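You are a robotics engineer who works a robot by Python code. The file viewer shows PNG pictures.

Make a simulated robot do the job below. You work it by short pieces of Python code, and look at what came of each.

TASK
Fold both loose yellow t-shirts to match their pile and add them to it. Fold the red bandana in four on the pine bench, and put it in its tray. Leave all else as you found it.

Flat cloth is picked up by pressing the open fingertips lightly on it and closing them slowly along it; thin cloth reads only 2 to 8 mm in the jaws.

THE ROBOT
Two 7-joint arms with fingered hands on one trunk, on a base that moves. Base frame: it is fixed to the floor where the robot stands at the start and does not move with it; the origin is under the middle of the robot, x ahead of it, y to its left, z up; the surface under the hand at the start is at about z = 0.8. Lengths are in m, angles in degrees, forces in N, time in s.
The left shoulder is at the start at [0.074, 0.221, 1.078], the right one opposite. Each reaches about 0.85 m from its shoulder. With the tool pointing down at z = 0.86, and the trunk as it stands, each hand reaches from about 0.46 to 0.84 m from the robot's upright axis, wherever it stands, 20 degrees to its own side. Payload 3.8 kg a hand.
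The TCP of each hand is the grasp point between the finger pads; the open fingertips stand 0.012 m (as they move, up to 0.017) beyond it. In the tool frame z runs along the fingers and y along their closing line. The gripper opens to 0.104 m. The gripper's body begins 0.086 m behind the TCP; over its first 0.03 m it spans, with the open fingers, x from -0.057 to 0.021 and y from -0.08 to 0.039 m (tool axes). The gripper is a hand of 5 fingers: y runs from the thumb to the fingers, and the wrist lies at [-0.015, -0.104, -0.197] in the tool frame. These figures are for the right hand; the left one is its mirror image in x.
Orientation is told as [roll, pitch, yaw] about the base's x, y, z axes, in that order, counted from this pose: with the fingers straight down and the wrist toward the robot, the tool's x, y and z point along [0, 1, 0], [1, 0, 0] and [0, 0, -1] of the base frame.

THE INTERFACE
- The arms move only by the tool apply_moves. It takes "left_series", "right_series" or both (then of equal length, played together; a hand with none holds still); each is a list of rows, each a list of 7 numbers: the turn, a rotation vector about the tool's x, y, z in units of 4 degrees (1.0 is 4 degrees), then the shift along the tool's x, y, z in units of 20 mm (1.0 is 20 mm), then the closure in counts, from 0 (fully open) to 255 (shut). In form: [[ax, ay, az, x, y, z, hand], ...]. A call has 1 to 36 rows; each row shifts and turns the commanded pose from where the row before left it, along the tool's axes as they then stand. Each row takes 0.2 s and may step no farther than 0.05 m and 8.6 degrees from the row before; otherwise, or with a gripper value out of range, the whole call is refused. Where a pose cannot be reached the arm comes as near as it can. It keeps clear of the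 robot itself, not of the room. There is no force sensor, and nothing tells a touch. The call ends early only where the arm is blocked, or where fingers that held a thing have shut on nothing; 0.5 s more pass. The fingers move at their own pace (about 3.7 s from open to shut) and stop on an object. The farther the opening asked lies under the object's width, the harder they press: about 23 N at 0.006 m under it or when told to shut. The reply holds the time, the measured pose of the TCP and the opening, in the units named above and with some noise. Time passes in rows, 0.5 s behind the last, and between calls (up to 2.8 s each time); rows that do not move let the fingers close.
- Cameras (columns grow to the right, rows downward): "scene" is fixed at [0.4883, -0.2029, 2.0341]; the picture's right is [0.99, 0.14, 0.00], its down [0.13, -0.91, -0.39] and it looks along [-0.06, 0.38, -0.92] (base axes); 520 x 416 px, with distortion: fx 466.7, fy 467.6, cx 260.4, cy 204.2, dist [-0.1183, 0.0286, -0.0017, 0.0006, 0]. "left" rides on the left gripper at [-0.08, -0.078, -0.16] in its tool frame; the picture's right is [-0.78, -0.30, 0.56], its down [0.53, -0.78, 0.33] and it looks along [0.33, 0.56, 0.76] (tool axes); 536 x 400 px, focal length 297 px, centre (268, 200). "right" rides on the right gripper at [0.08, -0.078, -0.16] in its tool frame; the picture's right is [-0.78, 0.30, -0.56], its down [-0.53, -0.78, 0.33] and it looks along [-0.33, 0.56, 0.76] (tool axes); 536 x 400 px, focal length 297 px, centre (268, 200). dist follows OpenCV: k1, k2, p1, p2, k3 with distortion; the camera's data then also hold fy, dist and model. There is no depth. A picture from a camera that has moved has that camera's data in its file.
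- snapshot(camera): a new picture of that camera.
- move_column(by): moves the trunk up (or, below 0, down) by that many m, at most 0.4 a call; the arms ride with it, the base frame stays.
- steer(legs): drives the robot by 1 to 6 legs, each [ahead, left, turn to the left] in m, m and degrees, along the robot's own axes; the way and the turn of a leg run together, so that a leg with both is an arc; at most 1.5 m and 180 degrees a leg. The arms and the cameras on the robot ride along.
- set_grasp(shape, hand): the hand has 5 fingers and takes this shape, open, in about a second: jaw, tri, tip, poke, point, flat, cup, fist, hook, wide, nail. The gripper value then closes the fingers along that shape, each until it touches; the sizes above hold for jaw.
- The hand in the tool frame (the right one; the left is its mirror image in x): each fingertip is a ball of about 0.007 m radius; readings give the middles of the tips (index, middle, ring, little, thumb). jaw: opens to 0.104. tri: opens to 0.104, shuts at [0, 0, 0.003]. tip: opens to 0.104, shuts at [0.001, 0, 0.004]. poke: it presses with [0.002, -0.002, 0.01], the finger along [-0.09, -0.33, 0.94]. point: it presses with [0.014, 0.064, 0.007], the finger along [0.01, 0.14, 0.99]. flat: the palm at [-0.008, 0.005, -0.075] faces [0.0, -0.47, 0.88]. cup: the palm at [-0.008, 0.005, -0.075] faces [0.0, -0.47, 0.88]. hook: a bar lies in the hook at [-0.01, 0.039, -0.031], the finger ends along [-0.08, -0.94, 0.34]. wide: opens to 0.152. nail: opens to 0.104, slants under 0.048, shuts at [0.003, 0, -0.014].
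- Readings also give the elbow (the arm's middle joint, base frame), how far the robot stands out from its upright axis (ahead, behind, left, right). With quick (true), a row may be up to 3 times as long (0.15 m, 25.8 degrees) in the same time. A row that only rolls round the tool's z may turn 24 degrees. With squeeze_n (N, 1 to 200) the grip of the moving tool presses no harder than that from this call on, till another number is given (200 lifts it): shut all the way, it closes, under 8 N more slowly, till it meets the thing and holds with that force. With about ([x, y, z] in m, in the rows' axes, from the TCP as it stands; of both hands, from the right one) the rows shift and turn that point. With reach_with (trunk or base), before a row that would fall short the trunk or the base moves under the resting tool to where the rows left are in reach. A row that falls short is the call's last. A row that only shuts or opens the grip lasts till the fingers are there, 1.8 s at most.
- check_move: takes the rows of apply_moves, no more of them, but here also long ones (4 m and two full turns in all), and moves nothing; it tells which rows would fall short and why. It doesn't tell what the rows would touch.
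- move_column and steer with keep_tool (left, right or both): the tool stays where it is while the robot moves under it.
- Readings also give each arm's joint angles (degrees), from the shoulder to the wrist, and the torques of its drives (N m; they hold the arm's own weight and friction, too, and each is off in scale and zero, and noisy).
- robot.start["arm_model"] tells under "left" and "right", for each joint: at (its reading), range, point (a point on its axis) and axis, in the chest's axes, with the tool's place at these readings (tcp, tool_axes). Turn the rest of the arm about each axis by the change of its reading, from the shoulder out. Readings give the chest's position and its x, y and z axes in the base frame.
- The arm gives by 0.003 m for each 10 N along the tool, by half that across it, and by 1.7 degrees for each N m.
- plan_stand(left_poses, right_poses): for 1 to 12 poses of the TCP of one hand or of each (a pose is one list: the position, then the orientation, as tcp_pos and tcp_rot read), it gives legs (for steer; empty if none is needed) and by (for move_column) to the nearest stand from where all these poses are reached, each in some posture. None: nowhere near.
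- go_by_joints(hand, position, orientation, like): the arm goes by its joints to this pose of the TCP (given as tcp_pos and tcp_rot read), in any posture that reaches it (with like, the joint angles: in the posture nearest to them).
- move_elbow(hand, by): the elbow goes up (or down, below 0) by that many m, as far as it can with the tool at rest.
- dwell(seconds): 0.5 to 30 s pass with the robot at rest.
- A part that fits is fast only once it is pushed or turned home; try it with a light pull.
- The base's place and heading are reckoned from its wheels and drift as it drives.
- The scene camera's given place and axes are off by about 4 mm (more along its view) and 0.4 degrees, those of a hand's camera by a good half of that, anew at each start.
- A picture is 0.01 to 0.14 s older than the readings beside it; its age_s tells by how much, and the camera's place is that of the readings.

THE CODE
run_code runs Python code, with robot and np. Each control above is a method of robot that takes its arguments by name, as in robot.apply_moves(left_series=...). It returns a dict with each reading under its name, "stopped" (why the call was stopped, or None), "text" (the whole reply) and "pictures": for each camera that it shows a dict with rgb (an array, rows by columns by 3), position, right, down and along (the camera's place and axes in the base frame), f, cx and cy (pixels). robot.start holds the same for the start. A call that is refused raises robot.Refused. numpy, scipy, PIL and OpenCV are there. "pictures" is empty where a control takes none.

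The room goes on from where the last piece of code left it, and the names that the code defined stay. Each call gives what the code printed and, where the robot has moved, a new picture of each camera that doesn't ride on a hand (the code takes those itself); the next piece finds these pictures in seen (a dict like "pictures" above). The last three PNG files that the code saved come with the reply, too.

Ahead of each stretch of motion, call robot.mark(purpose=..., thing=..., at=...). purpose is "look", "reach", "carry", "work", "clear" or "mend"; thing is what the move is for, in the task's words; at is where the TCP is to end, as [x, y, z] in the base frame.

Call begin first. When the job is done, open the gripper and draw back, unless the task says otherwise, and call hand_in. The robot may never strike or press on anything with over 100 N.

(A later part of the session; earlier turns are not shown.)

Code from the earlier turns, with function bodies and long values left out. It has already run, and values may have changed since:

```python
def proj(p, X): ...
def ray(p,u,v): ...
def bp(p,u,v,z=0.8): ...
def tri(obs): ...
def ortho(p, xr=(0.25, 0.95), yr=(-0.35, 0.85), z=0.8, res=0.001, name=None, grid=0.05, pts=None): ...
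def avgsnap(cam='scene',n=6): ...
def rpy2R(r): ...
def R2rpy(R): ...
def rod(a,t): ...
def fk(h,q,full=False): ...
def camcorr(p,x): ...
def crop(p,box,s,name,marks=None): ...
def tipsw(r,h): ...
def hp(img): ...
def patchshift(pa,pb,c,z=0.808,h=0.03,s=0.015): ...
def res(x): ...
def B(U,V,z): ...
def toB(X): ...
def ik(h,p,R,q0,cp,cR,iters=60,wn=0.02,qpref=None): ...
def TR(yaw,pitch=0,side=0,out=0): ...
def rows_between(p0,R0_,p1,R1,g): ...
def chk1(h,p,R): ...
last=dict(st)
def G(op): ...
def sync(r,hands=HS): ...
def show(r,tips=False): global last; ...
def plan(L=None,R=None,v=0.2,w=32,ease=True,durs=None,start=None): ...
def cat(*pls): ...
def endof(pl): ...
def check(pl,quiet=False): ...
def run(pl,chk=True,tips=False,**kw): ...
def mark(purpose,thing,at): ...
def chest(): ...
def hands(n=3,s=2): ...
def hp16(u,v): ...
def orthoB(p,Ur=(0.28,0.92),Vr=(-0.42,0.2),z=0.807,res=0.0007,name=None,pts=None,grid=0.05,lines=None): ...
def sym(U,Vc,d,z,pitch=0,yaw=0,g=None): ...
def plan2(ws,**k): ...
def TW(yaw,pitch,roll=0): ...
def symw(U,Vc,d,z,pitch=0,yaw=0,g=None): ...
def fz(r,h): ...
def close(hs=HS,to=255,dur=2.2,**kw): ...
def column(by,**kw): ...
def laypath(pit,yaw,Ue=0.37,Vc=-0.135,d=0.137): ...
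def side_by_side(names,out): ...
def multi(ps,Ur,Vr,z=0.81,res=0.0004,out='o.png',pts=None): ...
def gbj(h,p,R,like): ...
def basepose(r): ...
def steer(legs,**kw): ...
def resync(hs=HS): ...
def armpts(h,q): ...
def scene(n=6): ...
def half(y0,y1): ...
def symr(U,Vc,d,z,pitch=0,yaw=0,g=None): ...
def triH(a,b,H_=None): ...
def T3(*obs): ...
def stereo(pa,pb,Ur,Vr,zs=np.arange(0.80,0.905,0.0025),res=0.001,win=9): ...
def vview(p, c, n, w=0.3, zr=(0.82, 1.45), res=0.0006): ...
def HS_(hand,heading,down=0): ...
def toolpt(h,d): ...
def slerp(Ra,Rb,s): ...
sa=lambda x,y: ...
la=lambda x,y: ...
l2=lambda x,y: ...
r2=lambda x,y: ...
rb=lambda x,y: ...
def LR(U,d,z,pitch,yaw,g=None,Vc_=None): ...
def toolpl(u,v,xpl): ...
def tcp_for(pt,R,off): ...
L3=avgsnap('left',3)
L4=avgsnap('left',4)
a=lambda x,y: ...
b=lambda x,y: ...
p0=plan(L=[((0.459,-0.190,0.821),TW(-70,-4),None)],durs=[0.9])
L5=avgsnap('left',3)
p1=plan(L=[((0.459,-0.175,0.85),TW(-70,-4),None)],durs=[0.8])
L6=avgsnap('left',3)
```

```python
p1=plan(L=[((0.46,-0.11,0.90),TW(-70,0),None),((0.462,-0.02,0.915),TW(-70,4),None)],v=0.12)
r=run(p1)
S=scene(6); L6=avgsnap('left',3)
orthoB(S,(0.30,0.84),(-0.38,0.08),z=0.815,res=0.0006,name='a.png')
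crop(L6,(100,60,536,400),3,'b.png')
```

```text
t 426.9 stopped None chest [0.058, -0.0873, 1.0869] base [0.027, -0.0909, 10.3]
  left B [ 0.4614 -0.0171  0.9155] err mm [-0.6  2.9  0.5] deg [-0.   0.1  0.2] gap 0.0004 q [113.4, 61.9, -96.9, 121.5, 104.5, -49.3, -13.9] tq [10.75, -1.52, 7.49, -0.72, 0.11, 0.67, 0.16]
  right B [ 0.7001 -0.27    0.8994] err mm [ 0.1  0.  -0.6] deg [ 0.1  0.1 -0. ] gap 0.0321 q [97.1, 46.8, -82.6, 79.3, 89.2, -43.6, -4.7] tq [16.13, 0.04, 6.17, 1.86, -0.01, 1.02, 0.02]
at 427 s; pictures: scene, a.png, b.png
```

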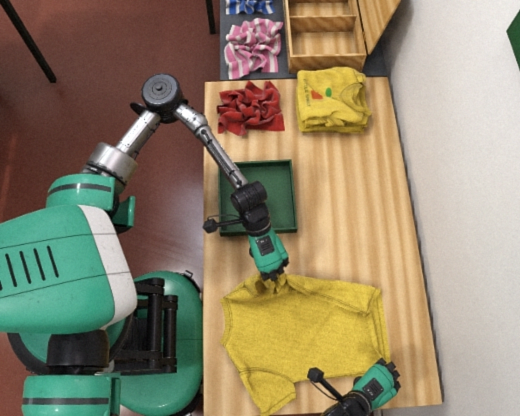

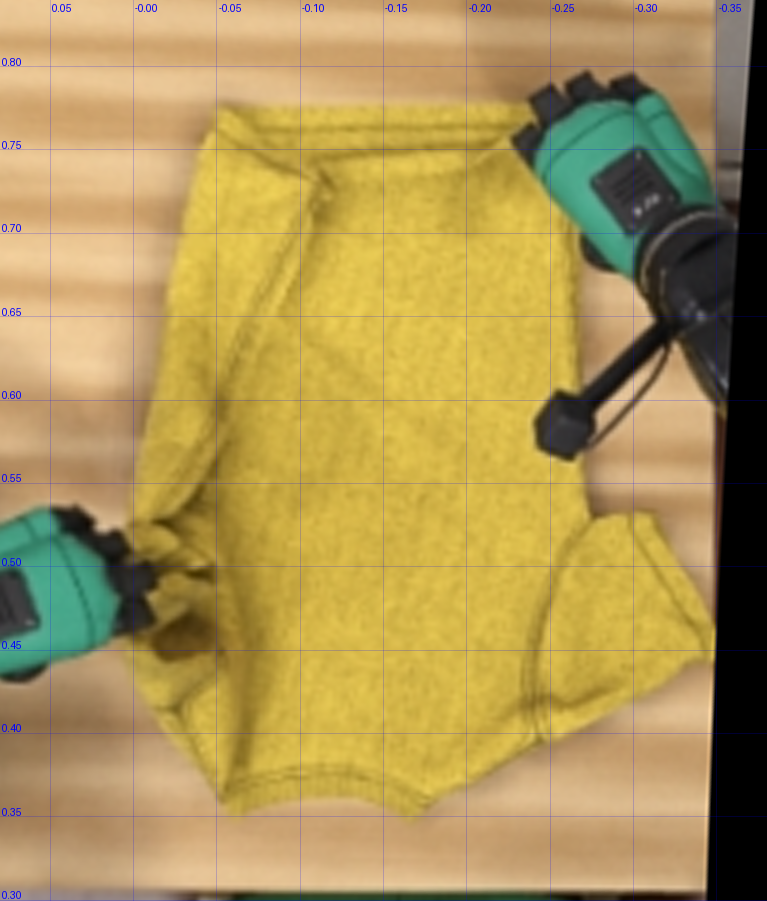

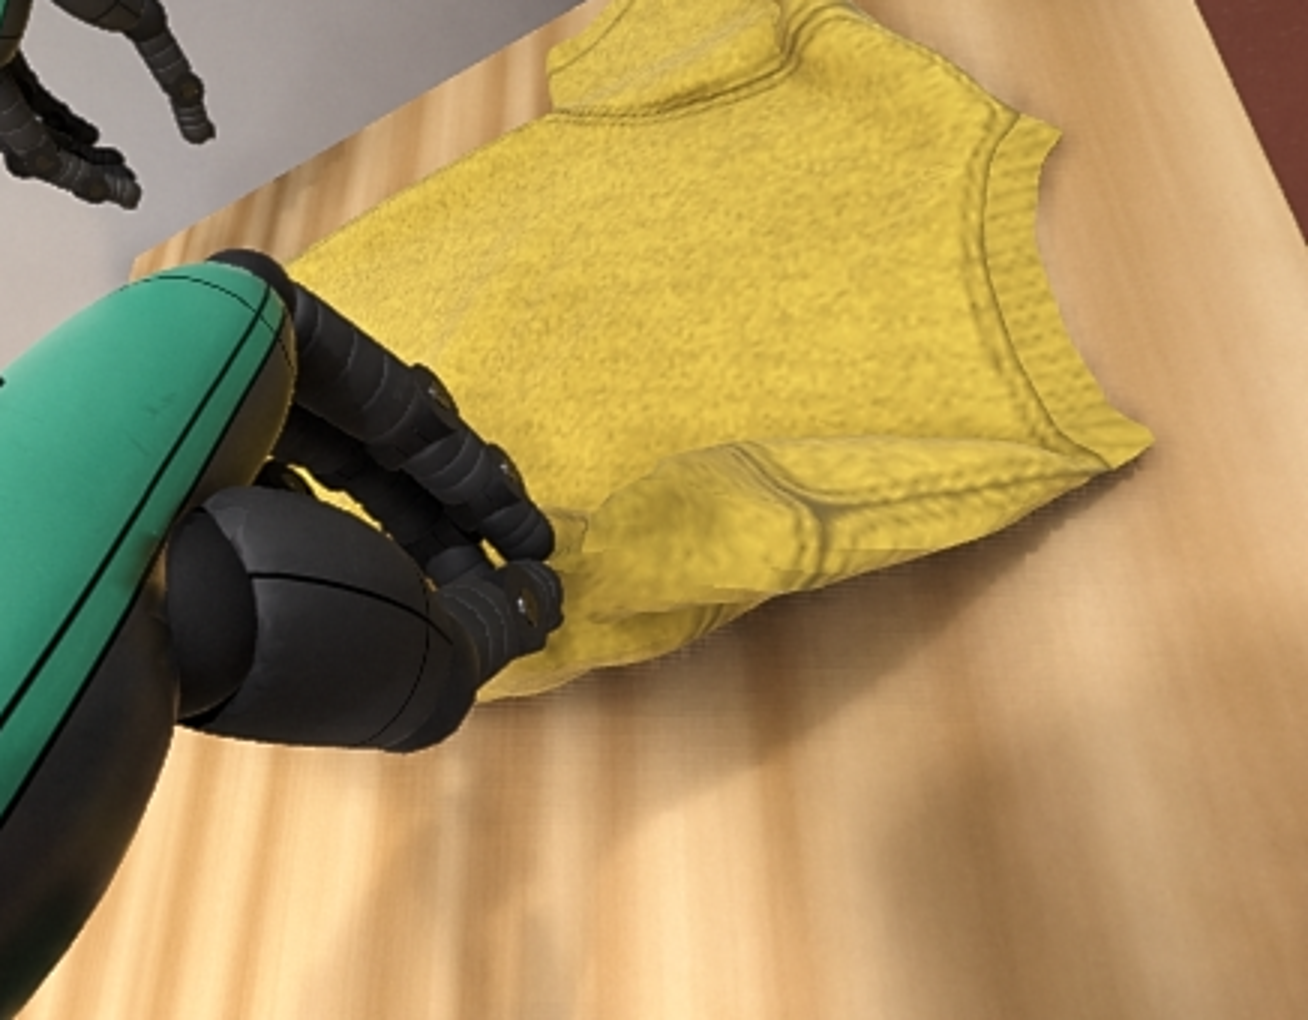

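```python
mark('work','second yellow t-shirt, left side fold',(0.46,-0.125,0.832))
p1=plan(L=[((0.462,-0.04,0.886),TW(-70,-6),None),((0.461,-0.082,0.854),TW(-70,-16),None),((0.46,-0.122,0.834),TW(-70,-22),None)],v=0.08)
r=run(p1)
S=scene(6); L6=avgsnap('left',3)
multi([S,L6],(0.33,0.62),(-0.22,0.02),z=0.815,res=0.0004,out='a.png')
crop(L6,(100,60,536,400),3,'b.png')
```

```text
t 429.5 stopped None chest [0.0582, -0.0873, 1.0866] base [0.027, -0.0909, 10.3]
  left B [ 0.4593 -0.119   0.8336] err mm [-0.7  3.  -0.4] deg [-0.2  0.1  0.2] gap 0.0004 q [112.7, 23.7, -104.3, 101.0, 95.4, -63.1, 6.2] tq [14.05, 0.76, 7.73, -0.52, -0.09, 0.42, 0.21]
  right B [ 0.7002 -0.27    0.8994] err mm [ 0.2  0.  -0.6] deg [ 0.1  0.1 -0. ] gap 0.0321 q [97.1, 46.8, -82.6, 79.3, 89.1, -43.7, -4.7] tq [15.66, -0.1, 6.29, 1.65, 0.05, 1.06, -0.02]
at 430 s; pictures: scene, a.png, b.png
```

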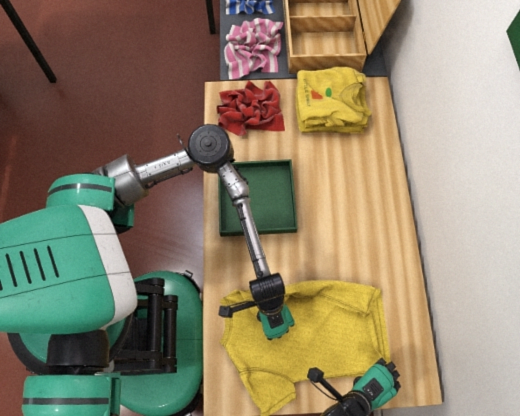

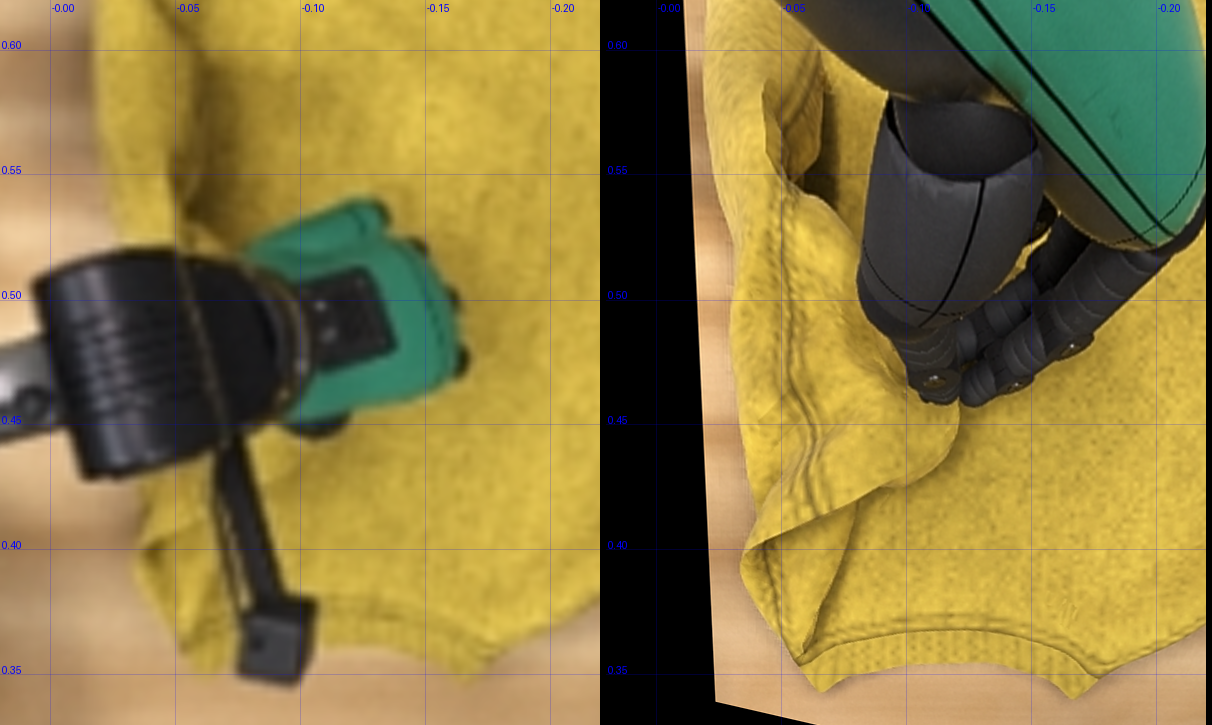

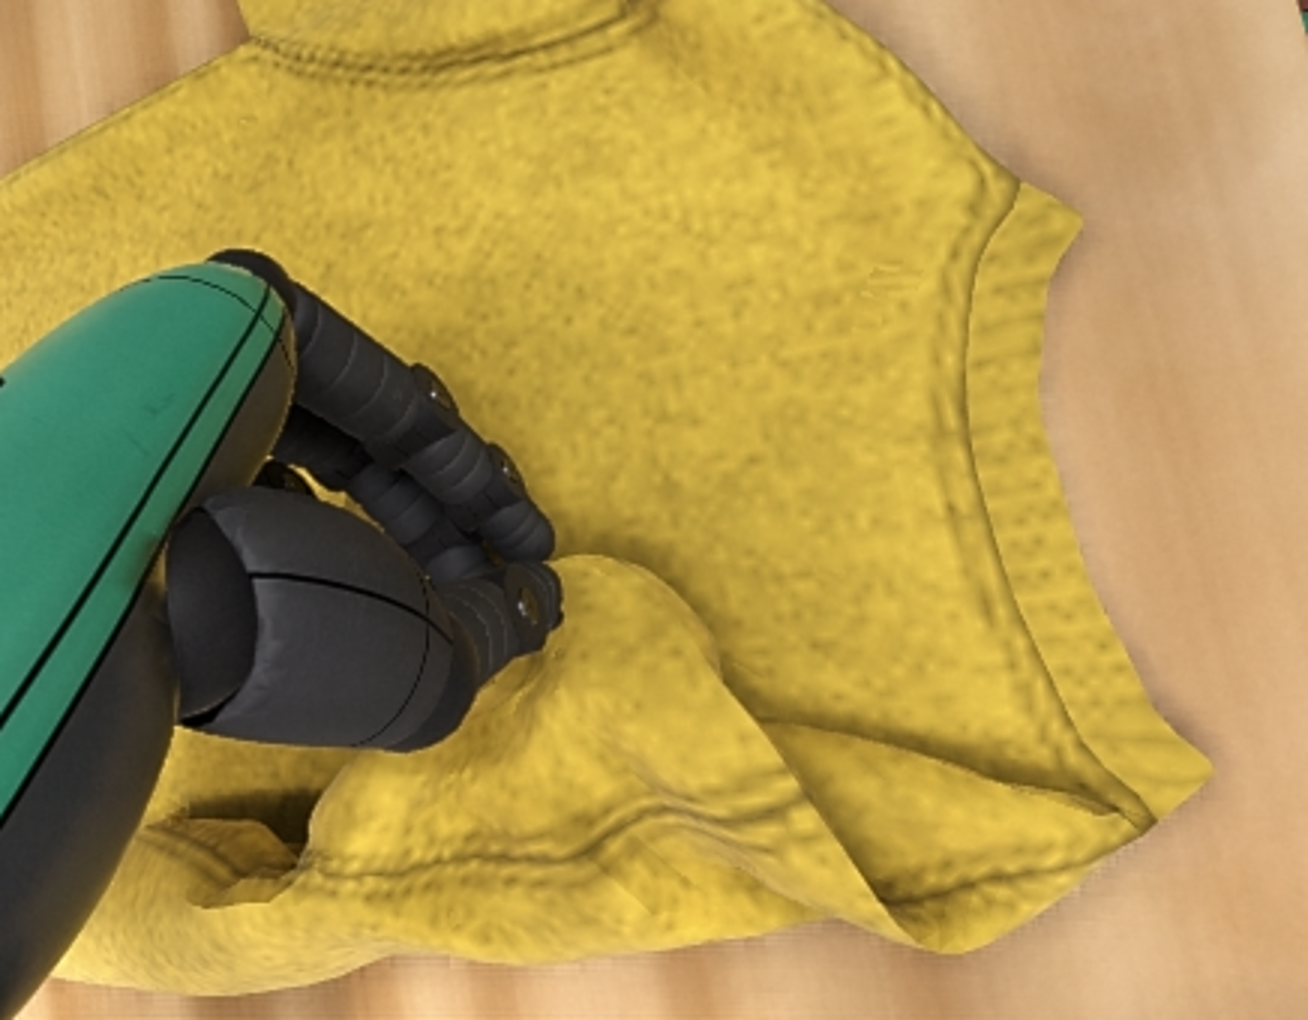

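```python
p0=plan(L=[((0.463,-0.136,0.829),TW(-70,-20),None)],R=[(None,None,None)],durs=[0.6])
p1=plan(L=[((0.463,-0.138,0.829),None,G(0.025))],R=[(None,None,None)],durs=[0.9],start=endof(p0))
p2=plan(L=[((0.463,-0.15,0.865),TW(-68,-12),G(0.032)),((0.455,-0.29,0.875),TW(-62,0),G(0.032))],R=[((0.712,-0.268,0.895),TW(33,12),None),((0.745,-0.26,0.87),TW(28,12),None)],start=endof(p1),v=0.18)
pl=cat(p0,p1,p2)
check(pl)
```

```text
check 21 rows: every row is in reach
at 430 s; pictures: scene
```

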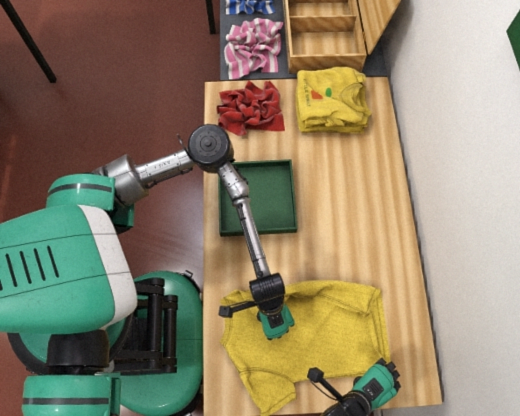

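```python
mark('reach','right sleeve and hem corner of the second yellow t-shirt',(0.455,-0.325,0.811))
r=run(pl)
S=scene(8); Lh=avgsnap('left',4); Rh=avgsnap('right',4)
orthoB(S,(0.30,0.84),(-0.38,0.08),z=0.815,res=0.0006,name='a.png')
multi([Lh],(0.36,0.58),(-0.42,-0.2),z=0.806,res=0.0003,out='b.png')
multi([Rh],(0.66,0.83),(-0.33,-0.13),z=0.806,res=0.0003,out='c.png')
for h in ('left','right'): print(armpts(h,last[h+'_joint angles']))
```

```text
t 435.4 stopped None chest [0.0585, -0.0871, 1.086] base [0.027, -0.0909, 10.3]
  left B [ 0.4526 -0.2867  0.8749] err mm [-2.4  3.3 -0.1] deg [-0.1 -0.1  0.4] gap 0.0304 q [113.2, 8.2, -100.5, 96.5, 79.4, -47.2, 33.9] tq [14.36, 1.5, 8.37, -0.82, -0.36, 0.67, 0.22]
  right B [ 0.7448 -0.2602  0.8697] err mm [-0.2 -0.2 -0.3] deg [ 0.1  0.3 -0. ] gap 0.0321 q [95.7, 37.7, -84.0, 67.3, 83.4, -40.3, 1.4] tq [17.13, 0.22, 5.53, 2.15, -0.15, 1.11, 0.06]
[[ 0.081  0.124  1.077]
 [ 0.371  0.135  1.124]
 [ 0.417 -0.187  1.072]]
[[ 0.078 -0.318  1.077]
 [ 0.325 -0.475  1.049]
 [ 0.626 -0.342  1.042]]
at 435 s; pictures: scene, a.png, b.png, c.png
```

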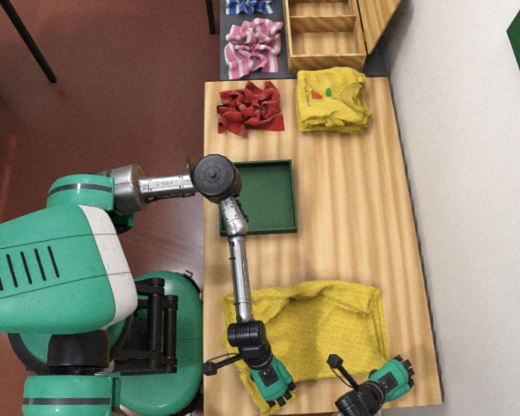

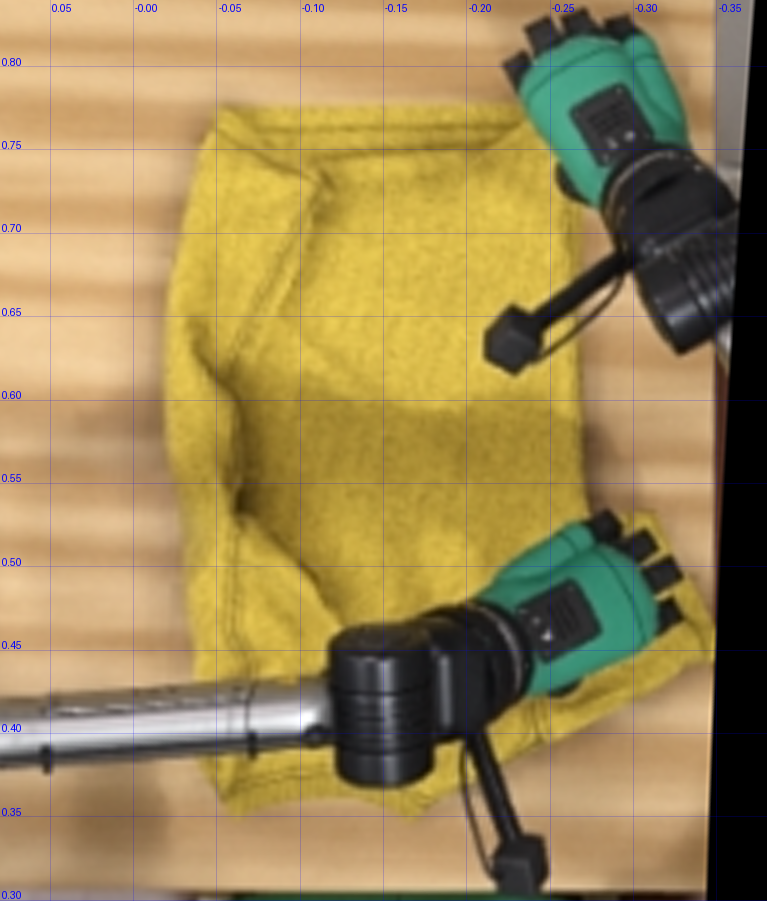

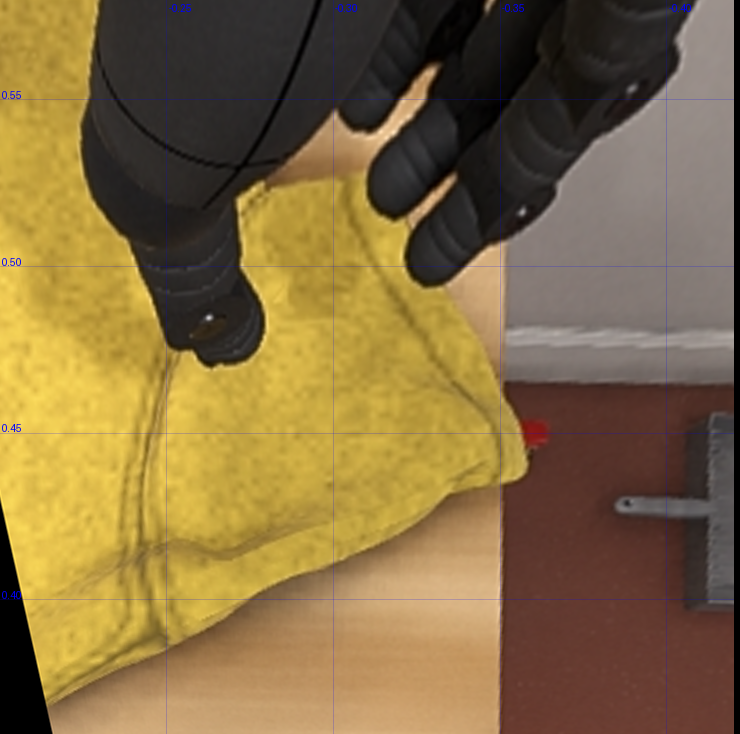

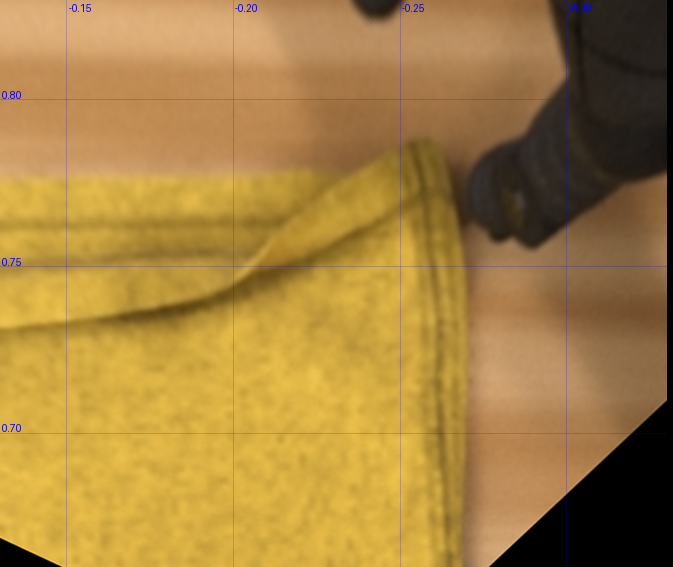

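```python
pl=plan(L=[((0.456,-0.342,0.83),TW(-62,2),None),((0.456,-0.343,0.8115),TW(-62,2),None)],R=[((0.762,-0.251,0.83),TW(8,8),None),((0.763,-0.251,0.8115),TW(8,7),None)],v=0.1)
check(pl)
```

```text
check 7 rows: every row is in reach
at 435 s; pictures: scene
```

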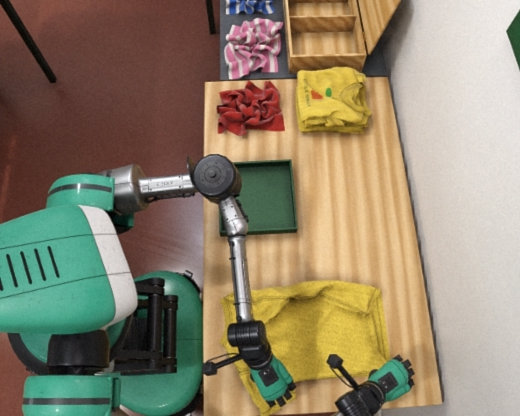

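```python
r=run(pl)
r=close(dur=1.8)
L4=avgsnap('left',3); R4=avgsnap('right',3)
crop(L4,(170,150,420,360),4,'a.png')
crop(R4,(110,150,360,360),4,'b.png')
```

```text
t 437.2 stopped None chest [0.0564, -0.0873, 1.0872] base [0.0269, -0.0909, 10.3]
  left B [ 0.4532 -0.3395  0.8136] err mm [-2.8  3.5  2.1] deg [-0.2 -0.1  0.4] gap 0.0306 q [103.2, -1.5, -102.1, 85.7, 68.7, -43.8, 36.8] tq [13.2, 0.2, 6.72, 0.07, -0.31, 0.25, 0.17]
  right B [ 0.7619 -0.2511  0.8146] err mm [-1.1 -0.1  3.1] deg [0.1 0.1 0.2] gap 0.0323 q [95.3, 27.7, -91.4, 59.4, 63.0, -43.6, 35.3] tq [14.86, -0.34, 2.75, 1.5, -0.17, 0.25, -0.06]
t 439.8 stopped None chest [0.0579, -0.0872, 1.0872] base [0.027, -0.0909, 10.3]
  left B [ 0.4535 -0.3394  0.812 ] err mm [-2.5  3.6  0.5] deg [-0.2 -0.1  0.4] gap 0.0051 q [103.1, -1.5, -102.2, 85.9, 68.4, -43.7, 37.0] tq [13.63, -0.11, 7.66, -0.03, -0.24, 0.47, 0.16]
     tips [[-0.0059, 0.0109, 0.0038], [0.0105, 0.0066, 0.0031], [0.0279, 0.0055, 0.0], [0.0434, 0.0065, -0.0125], [-0.0011, -0.0016, 0.0009]]
  right B [ 0.7625 -0.2515  0.8111] err mm [-0.5 -0.5 -0.4] deg [0.1 0.2 0.2] gap 0.0066 q [95.1, 27.8, -91.5, 59.6, 62.8, -43.4, 35.6] tq [17.78, -0.38, 4.61, 1.32, -0.41, 0.74, 0.02]
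     tips [[0.0068, 0.013, 0.0043], [-0.0108, 0.0094, 0.0036], [-0.0278, 0.0071, -0.0001], [-0.0425, 0.0088, -0.0117], [0.0022, 0.0009, -0.0012]]
at 440 s; pictures: scene, a.png, b.png
```

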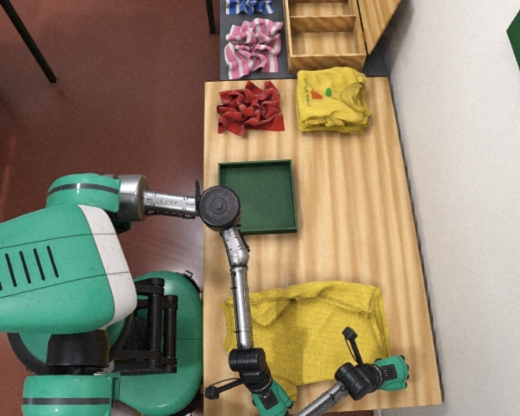

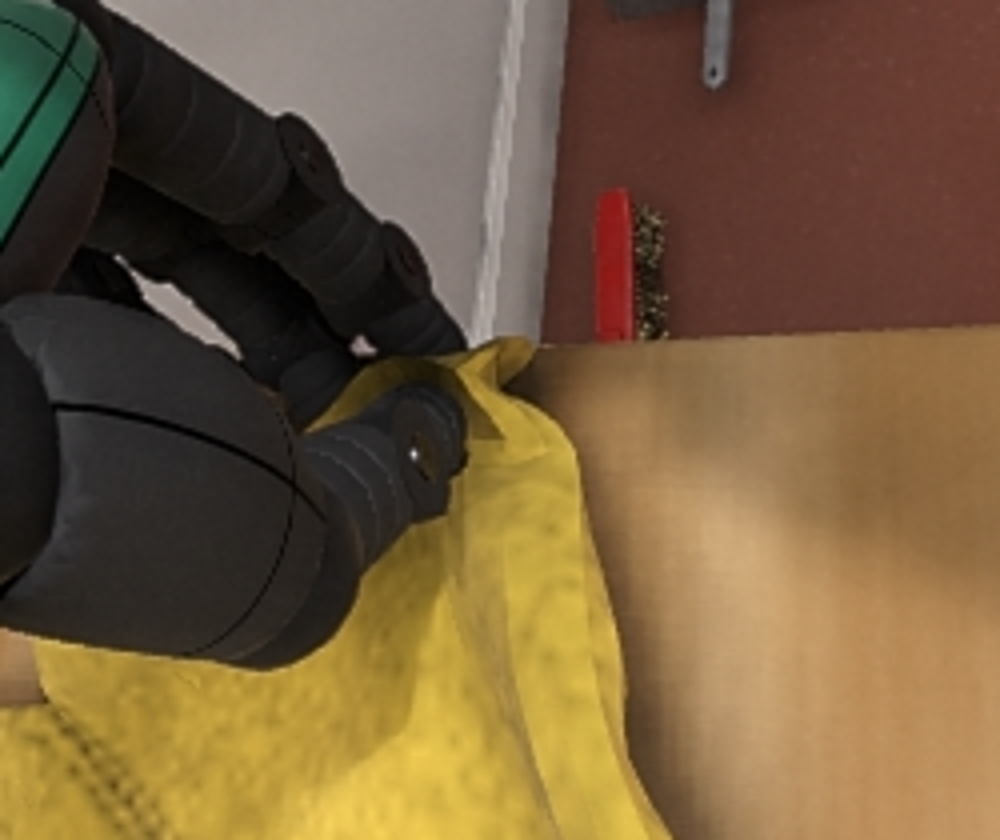

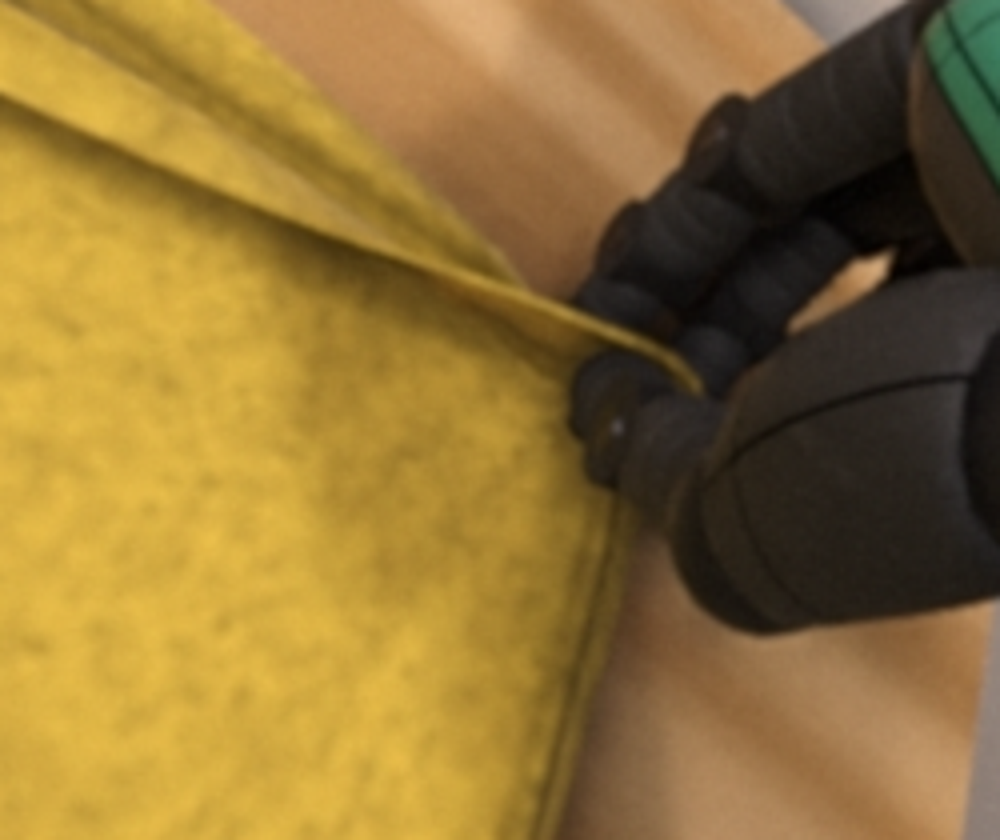

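```python
mark('work','second yellow t-shirt, right side fold',(0.455,-0.09,0.845))
pl=plan(L=[((0.456,-0.295,0.875),TW(-65,8),None),((0.457,-0.212,0.92),TW(-70,18),None)],R=[((0.764,-0.24,0.84),TW(4,12),None),((0.766,-0.212,0.856),TW(0,16),None)],v=0.12)
r=run(pl)
S=scene(6); Lh=avgsnap('left',3); Rh=avgsnap('right',3)
orthoB(S,(0.30,0.84),(-0.38,0.08),z=0.815,res=0.0006,name='a.png')
H=hands()
```

```text
t 442.3 stopped None chest [0.0583, -0.0874, 1.0863] base [0.027, -0.091, 10.3]
  left B [ 0.4556 -0.2084  0.9204] err mm [-1.4  3.6  0.4] deg [-0.3 -0.1  0.2] gap 0.0033 q [108.9, 35.3, -96.4, 116.7, 75.4, -31.6, 21.6] tq [12.69, -0.39, 8.07, -0.5, -0.12, 0.9, 0.2]
  right B [ 0.7659 -0.2132  0.8556] err mm [-0.1 -1.2 -0.4] deg [0.2 0.1 0.1] gap 0.0066 q [98.2, 26.9, -92.9, 69.3, 43.0, -49.4, 61.8] tq [17.49, 0.06, 5.46, 1.42, -0.75, 0.54, 0.0]
at 443 s; pictures: scene, a.png, hands.png
```

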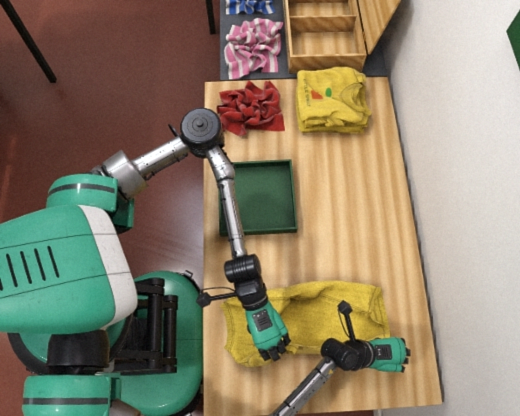

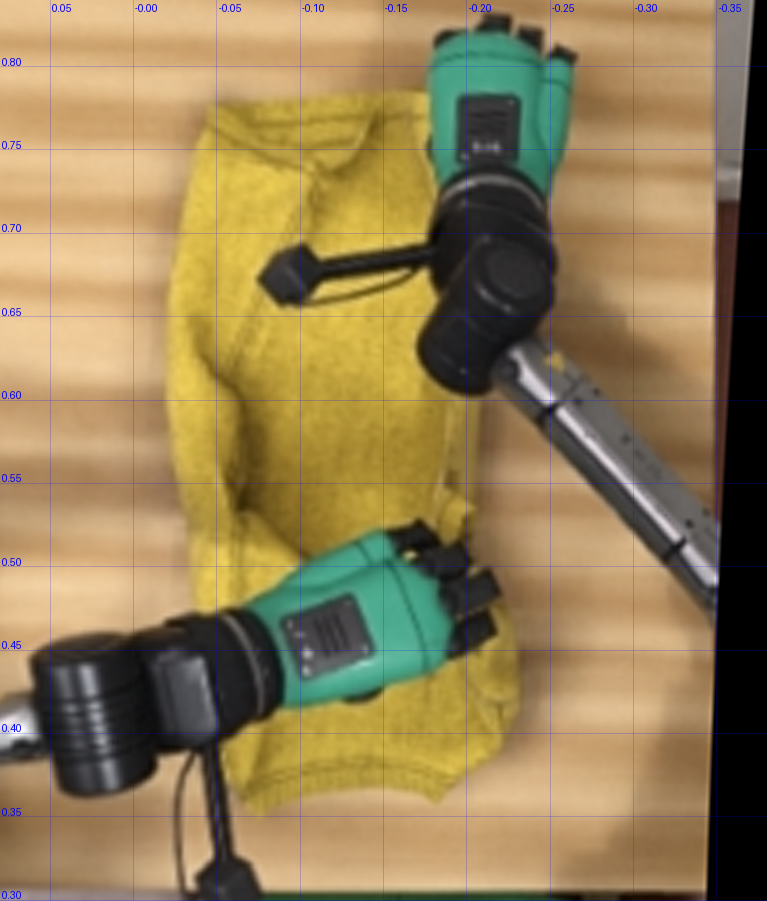

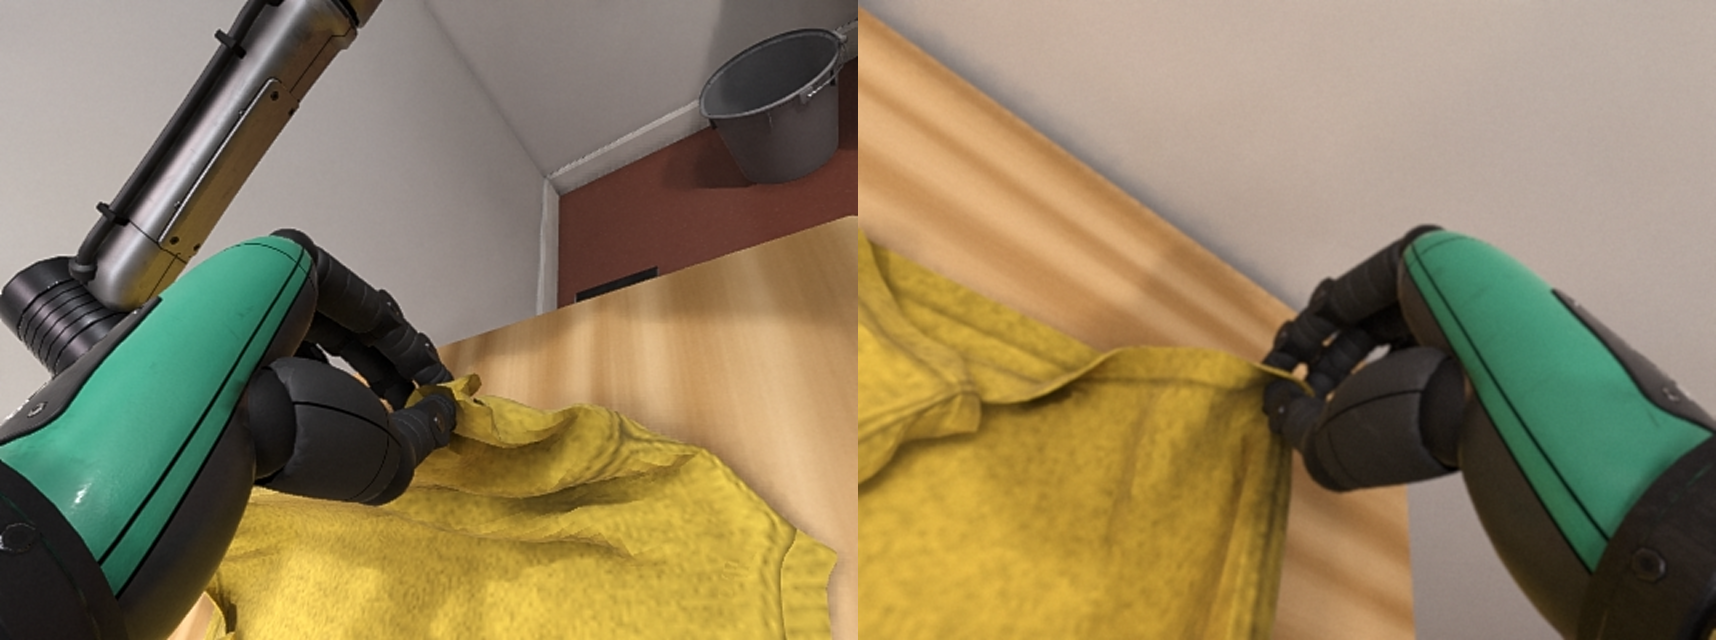

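```python
pl=plan(L=[((0.456,-0.16,0.882),TW(-74,28),None),((0.455,-0.102,0.85),TW(-76,33),None)],R=[((0.766,-0.188,0.846),TW(-5,19),None),((0.766,-0.163,0.832),TW(-10,22),None)],v=0.08)
r=run(pl)
S=scene(6); Lh=avgsnap('left',3); Rh=avgsnap('right',3)
orthoB(S,(0.30,0.84),(-0.38,0.08),z=0.815,res=0.0006,name='a.png')
H=hands()
for h in ('left','right'): print(armpts(h,last[h+'_joint angles']))
```

```text
t 445.4 stopped None chest [0.0582, -0.0874, 1.0863] base [0.027, -0.0909, 10.3]
  left B [ 0.4543 -0.0985  0.8503] err mm [-0.7  3.5  0.3] deg [ 0.1 -0.3  0.4] gap 0.0031 q [78.0, 60.4, -83.6, 120.0, 120.1, -20.2, -52.3] tq [10.7, 2.07, 7.33, 2.79, 0.26, 0.59, 0.23]
  right B [ 0.7659 -0.1642  0.8314] err mm [-0.1 -1.2 -0.6] deg [ 0.3  0.1 -0. ] gap 0.0066 q [94.0, 16.7, -93.7, 65.7, 25.9, -59.0, 81.6] tq [17.72, -0.63, 4.74, 1.5, -1.02, 0.22, 0.0]
[[0.081 0.124 1.078]
 [0.238 0.362 1.009]
 [0.423 0.094 0.96 ]]
[[ 0.078 -0.318  1.078]
 [ 0.362 -0.376  1.031]
 [ 0.595 -0.15   0.976]]
at 446 s; pictures: scene, a.png, hands.png
```

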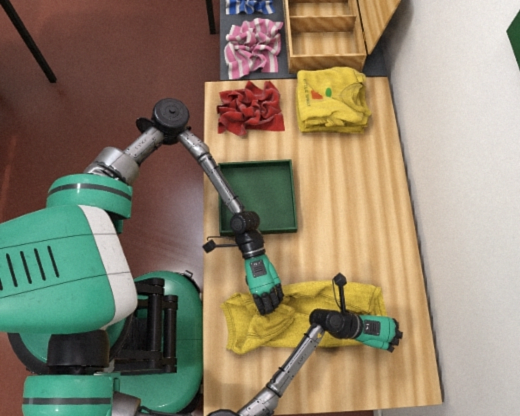

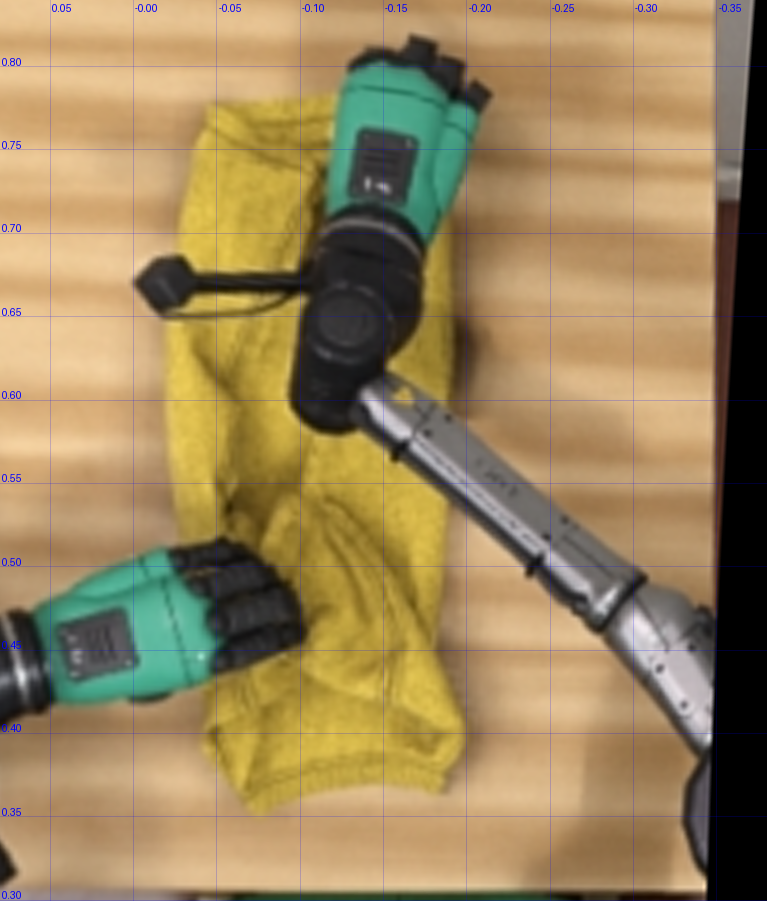

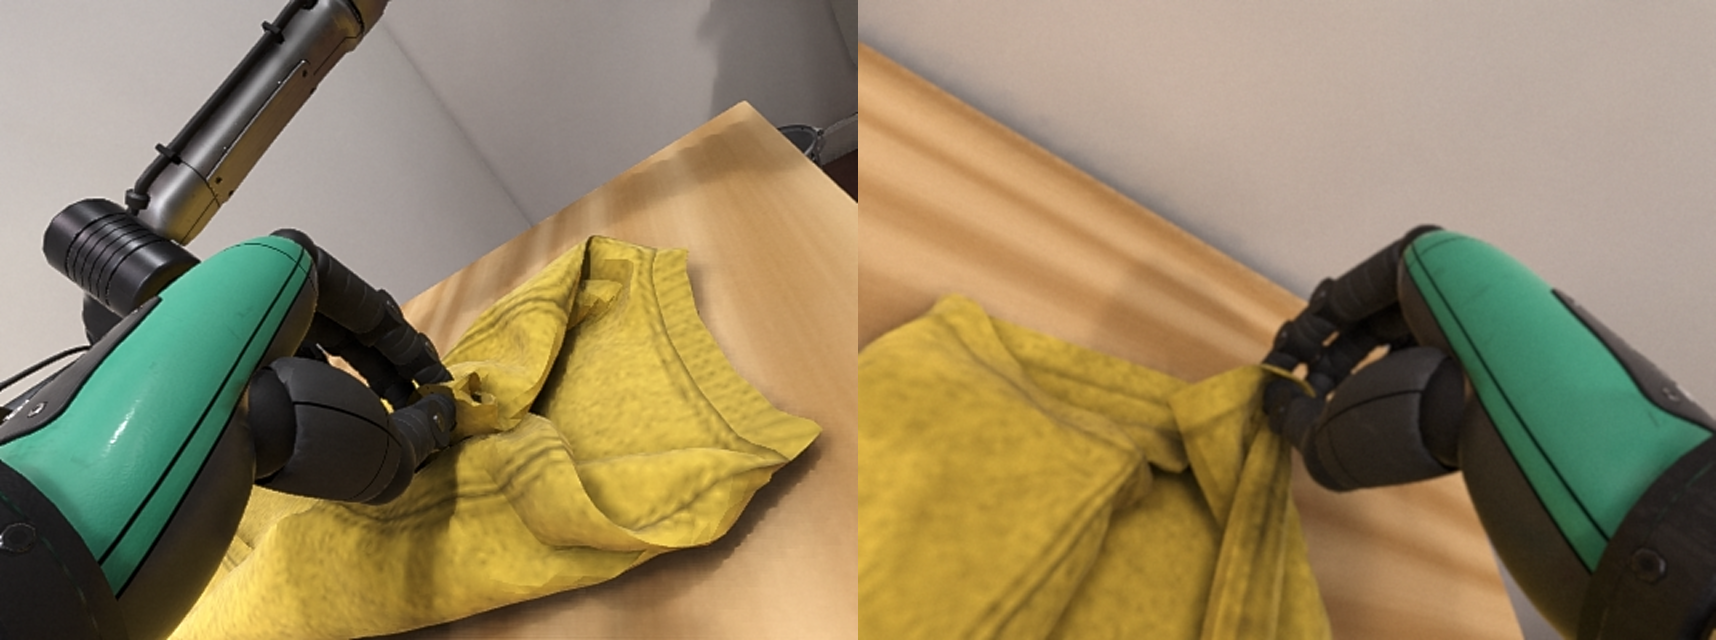

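```python
pl=plan(L=[((0.455,-0.122,0.858),TW(-76,33),None),((0.455,-0.135,0.843),TW(-76,33),None)],R=[((0.766,-0.175,0.836),TW(-10,22),None),((0.766,-0.182,0.828),TW(-10,22),None)],v=0.05)
r=run(pl)
S=scene(6); Lh=avgsnap('left',3); Rh=avgsnap('right',3)
orthoB(S,(0.30,0.84),(-0.38,0.08),z=0.815,res=0.0006,name='a.png')
H=hands()
```

```text
t 447.6 stopped None chest [0.0577, -0.0875, 1.0875] base [0.027, -0.0909, 10.3]
  left B [ 0.4533 -0.1314  0.8435] err mm [-1.7  3.6  0.5] deg [-0.3 -0.3  0.3] gap 0.0031 q [82.8, 54.6, -90.5, 118.4, 115.2, -14.9, -46.1] tq [10.92, 0.42, 7.44, 2.23, 0.25, 0.7, 0.15]
  right B [ 0.7658 -0.1827  0.8276] err mm [-0.2 -0.7 -0.4] deg [ 0.3  0.1 -0. ] gap 0.0066 q [94.3, 19.4, -95.1, 67.3, 26.1, -57.5, 82.2] tq [17.24, -1.05, 4.51, 0.93, -1.03, 0.2, 0.03]
at 450 s; pictures: scene, a.png, hands.png
```

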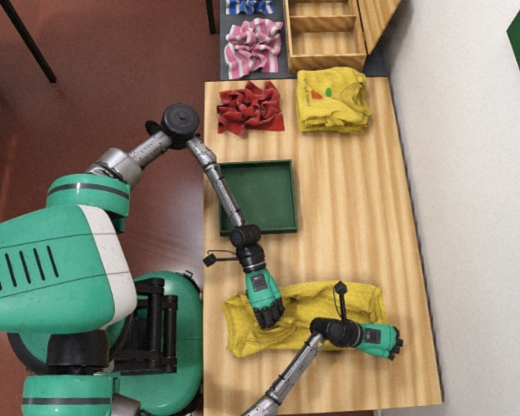

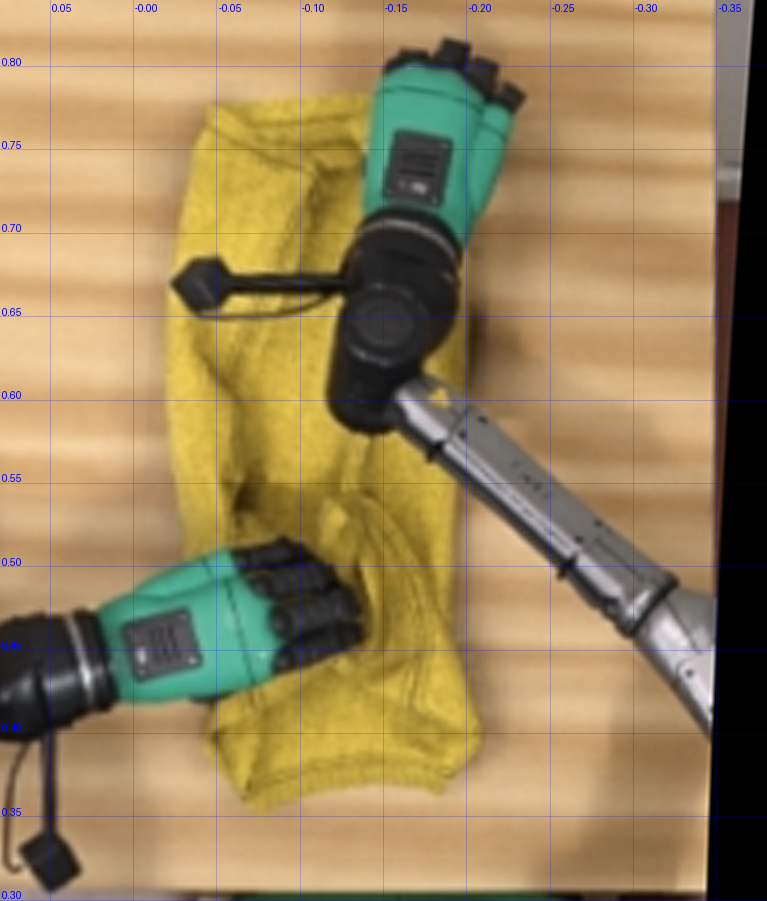

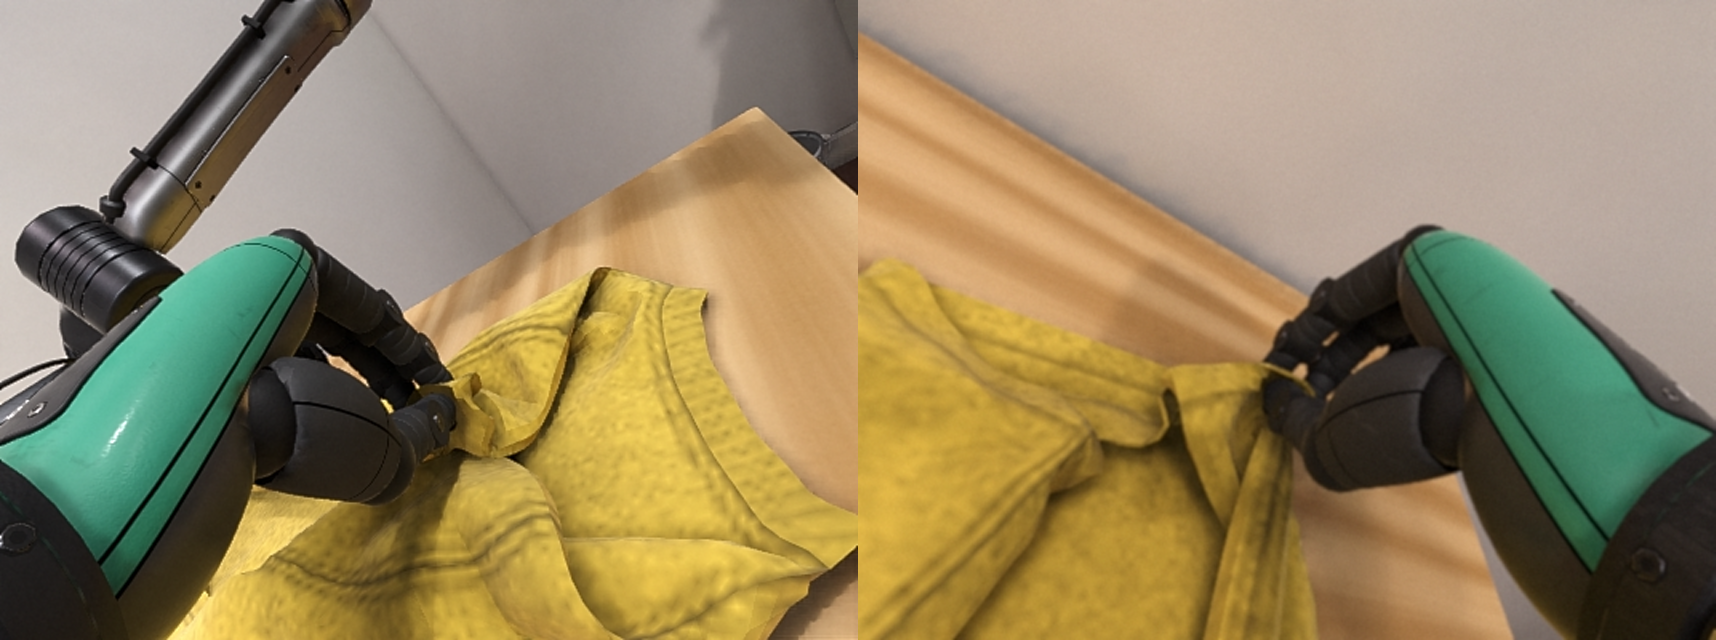

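```python
mark('clear','second yellow t-shirt',(0.42,0.0,0.93))
p0=plan(L=[((0.455,-0.127,0.843),None,G(0.028))],R=[((0.766,-0.174,0.828),None,G(0.03))],durs=[1.2])
p1=plan(L=[((0.452,-0.095,0.868),TW(-74,30),G(0.03)),((0.42,0.0,0.94),TW(-55,12),G(0.03))],R=[((0.764,-0.178,0.86),TW(-5,20),G(0.03)),((0.72,-0.255,0.90),TW(30,14),G(0.03))],start=endof(p0),v=0.15)
r=run(cat(p0,p1))
S=scene(10); Lh=avgsnap('left',3); Rh=avgsnap('right',3)
orthoB(S,(0.30,0.84),(-0.33,0.05),z=0.82,res=0.0005,name='a.png')
H=hands()
```

```text
t 455.1 stopped None chest [0.058, -0.0875, 1.0874] base [0.027, -0.0909, 10.3]
  left B [0.4197 0.0037 0.9398] err mm [-0.3  3.7 -0.2] deg [-0.1 -0.2  0.5] gap 0.0295 q [108.5, 78.6, -88.8, 139.6, 89.5, -44.8, 8.6] tq [7.73, -0.5, 6.59, -0.12, 0.0, 0.87, 0.14]
  right B [ 0.7201 -0.2555  0.9001] err mm [ 0.1 -0.5  0.1] deg [-0.1  0.2  0.3] gap 0.0295 q [99.7, 43.6, -87.4, 77.6, 83.4, -39.0, 6.0] tq [16.71, -0.91, 6.23, 1.18, -0.19, 0.96, 0.06]
at 455 s; pictures: scene, a.png, hands.png
```

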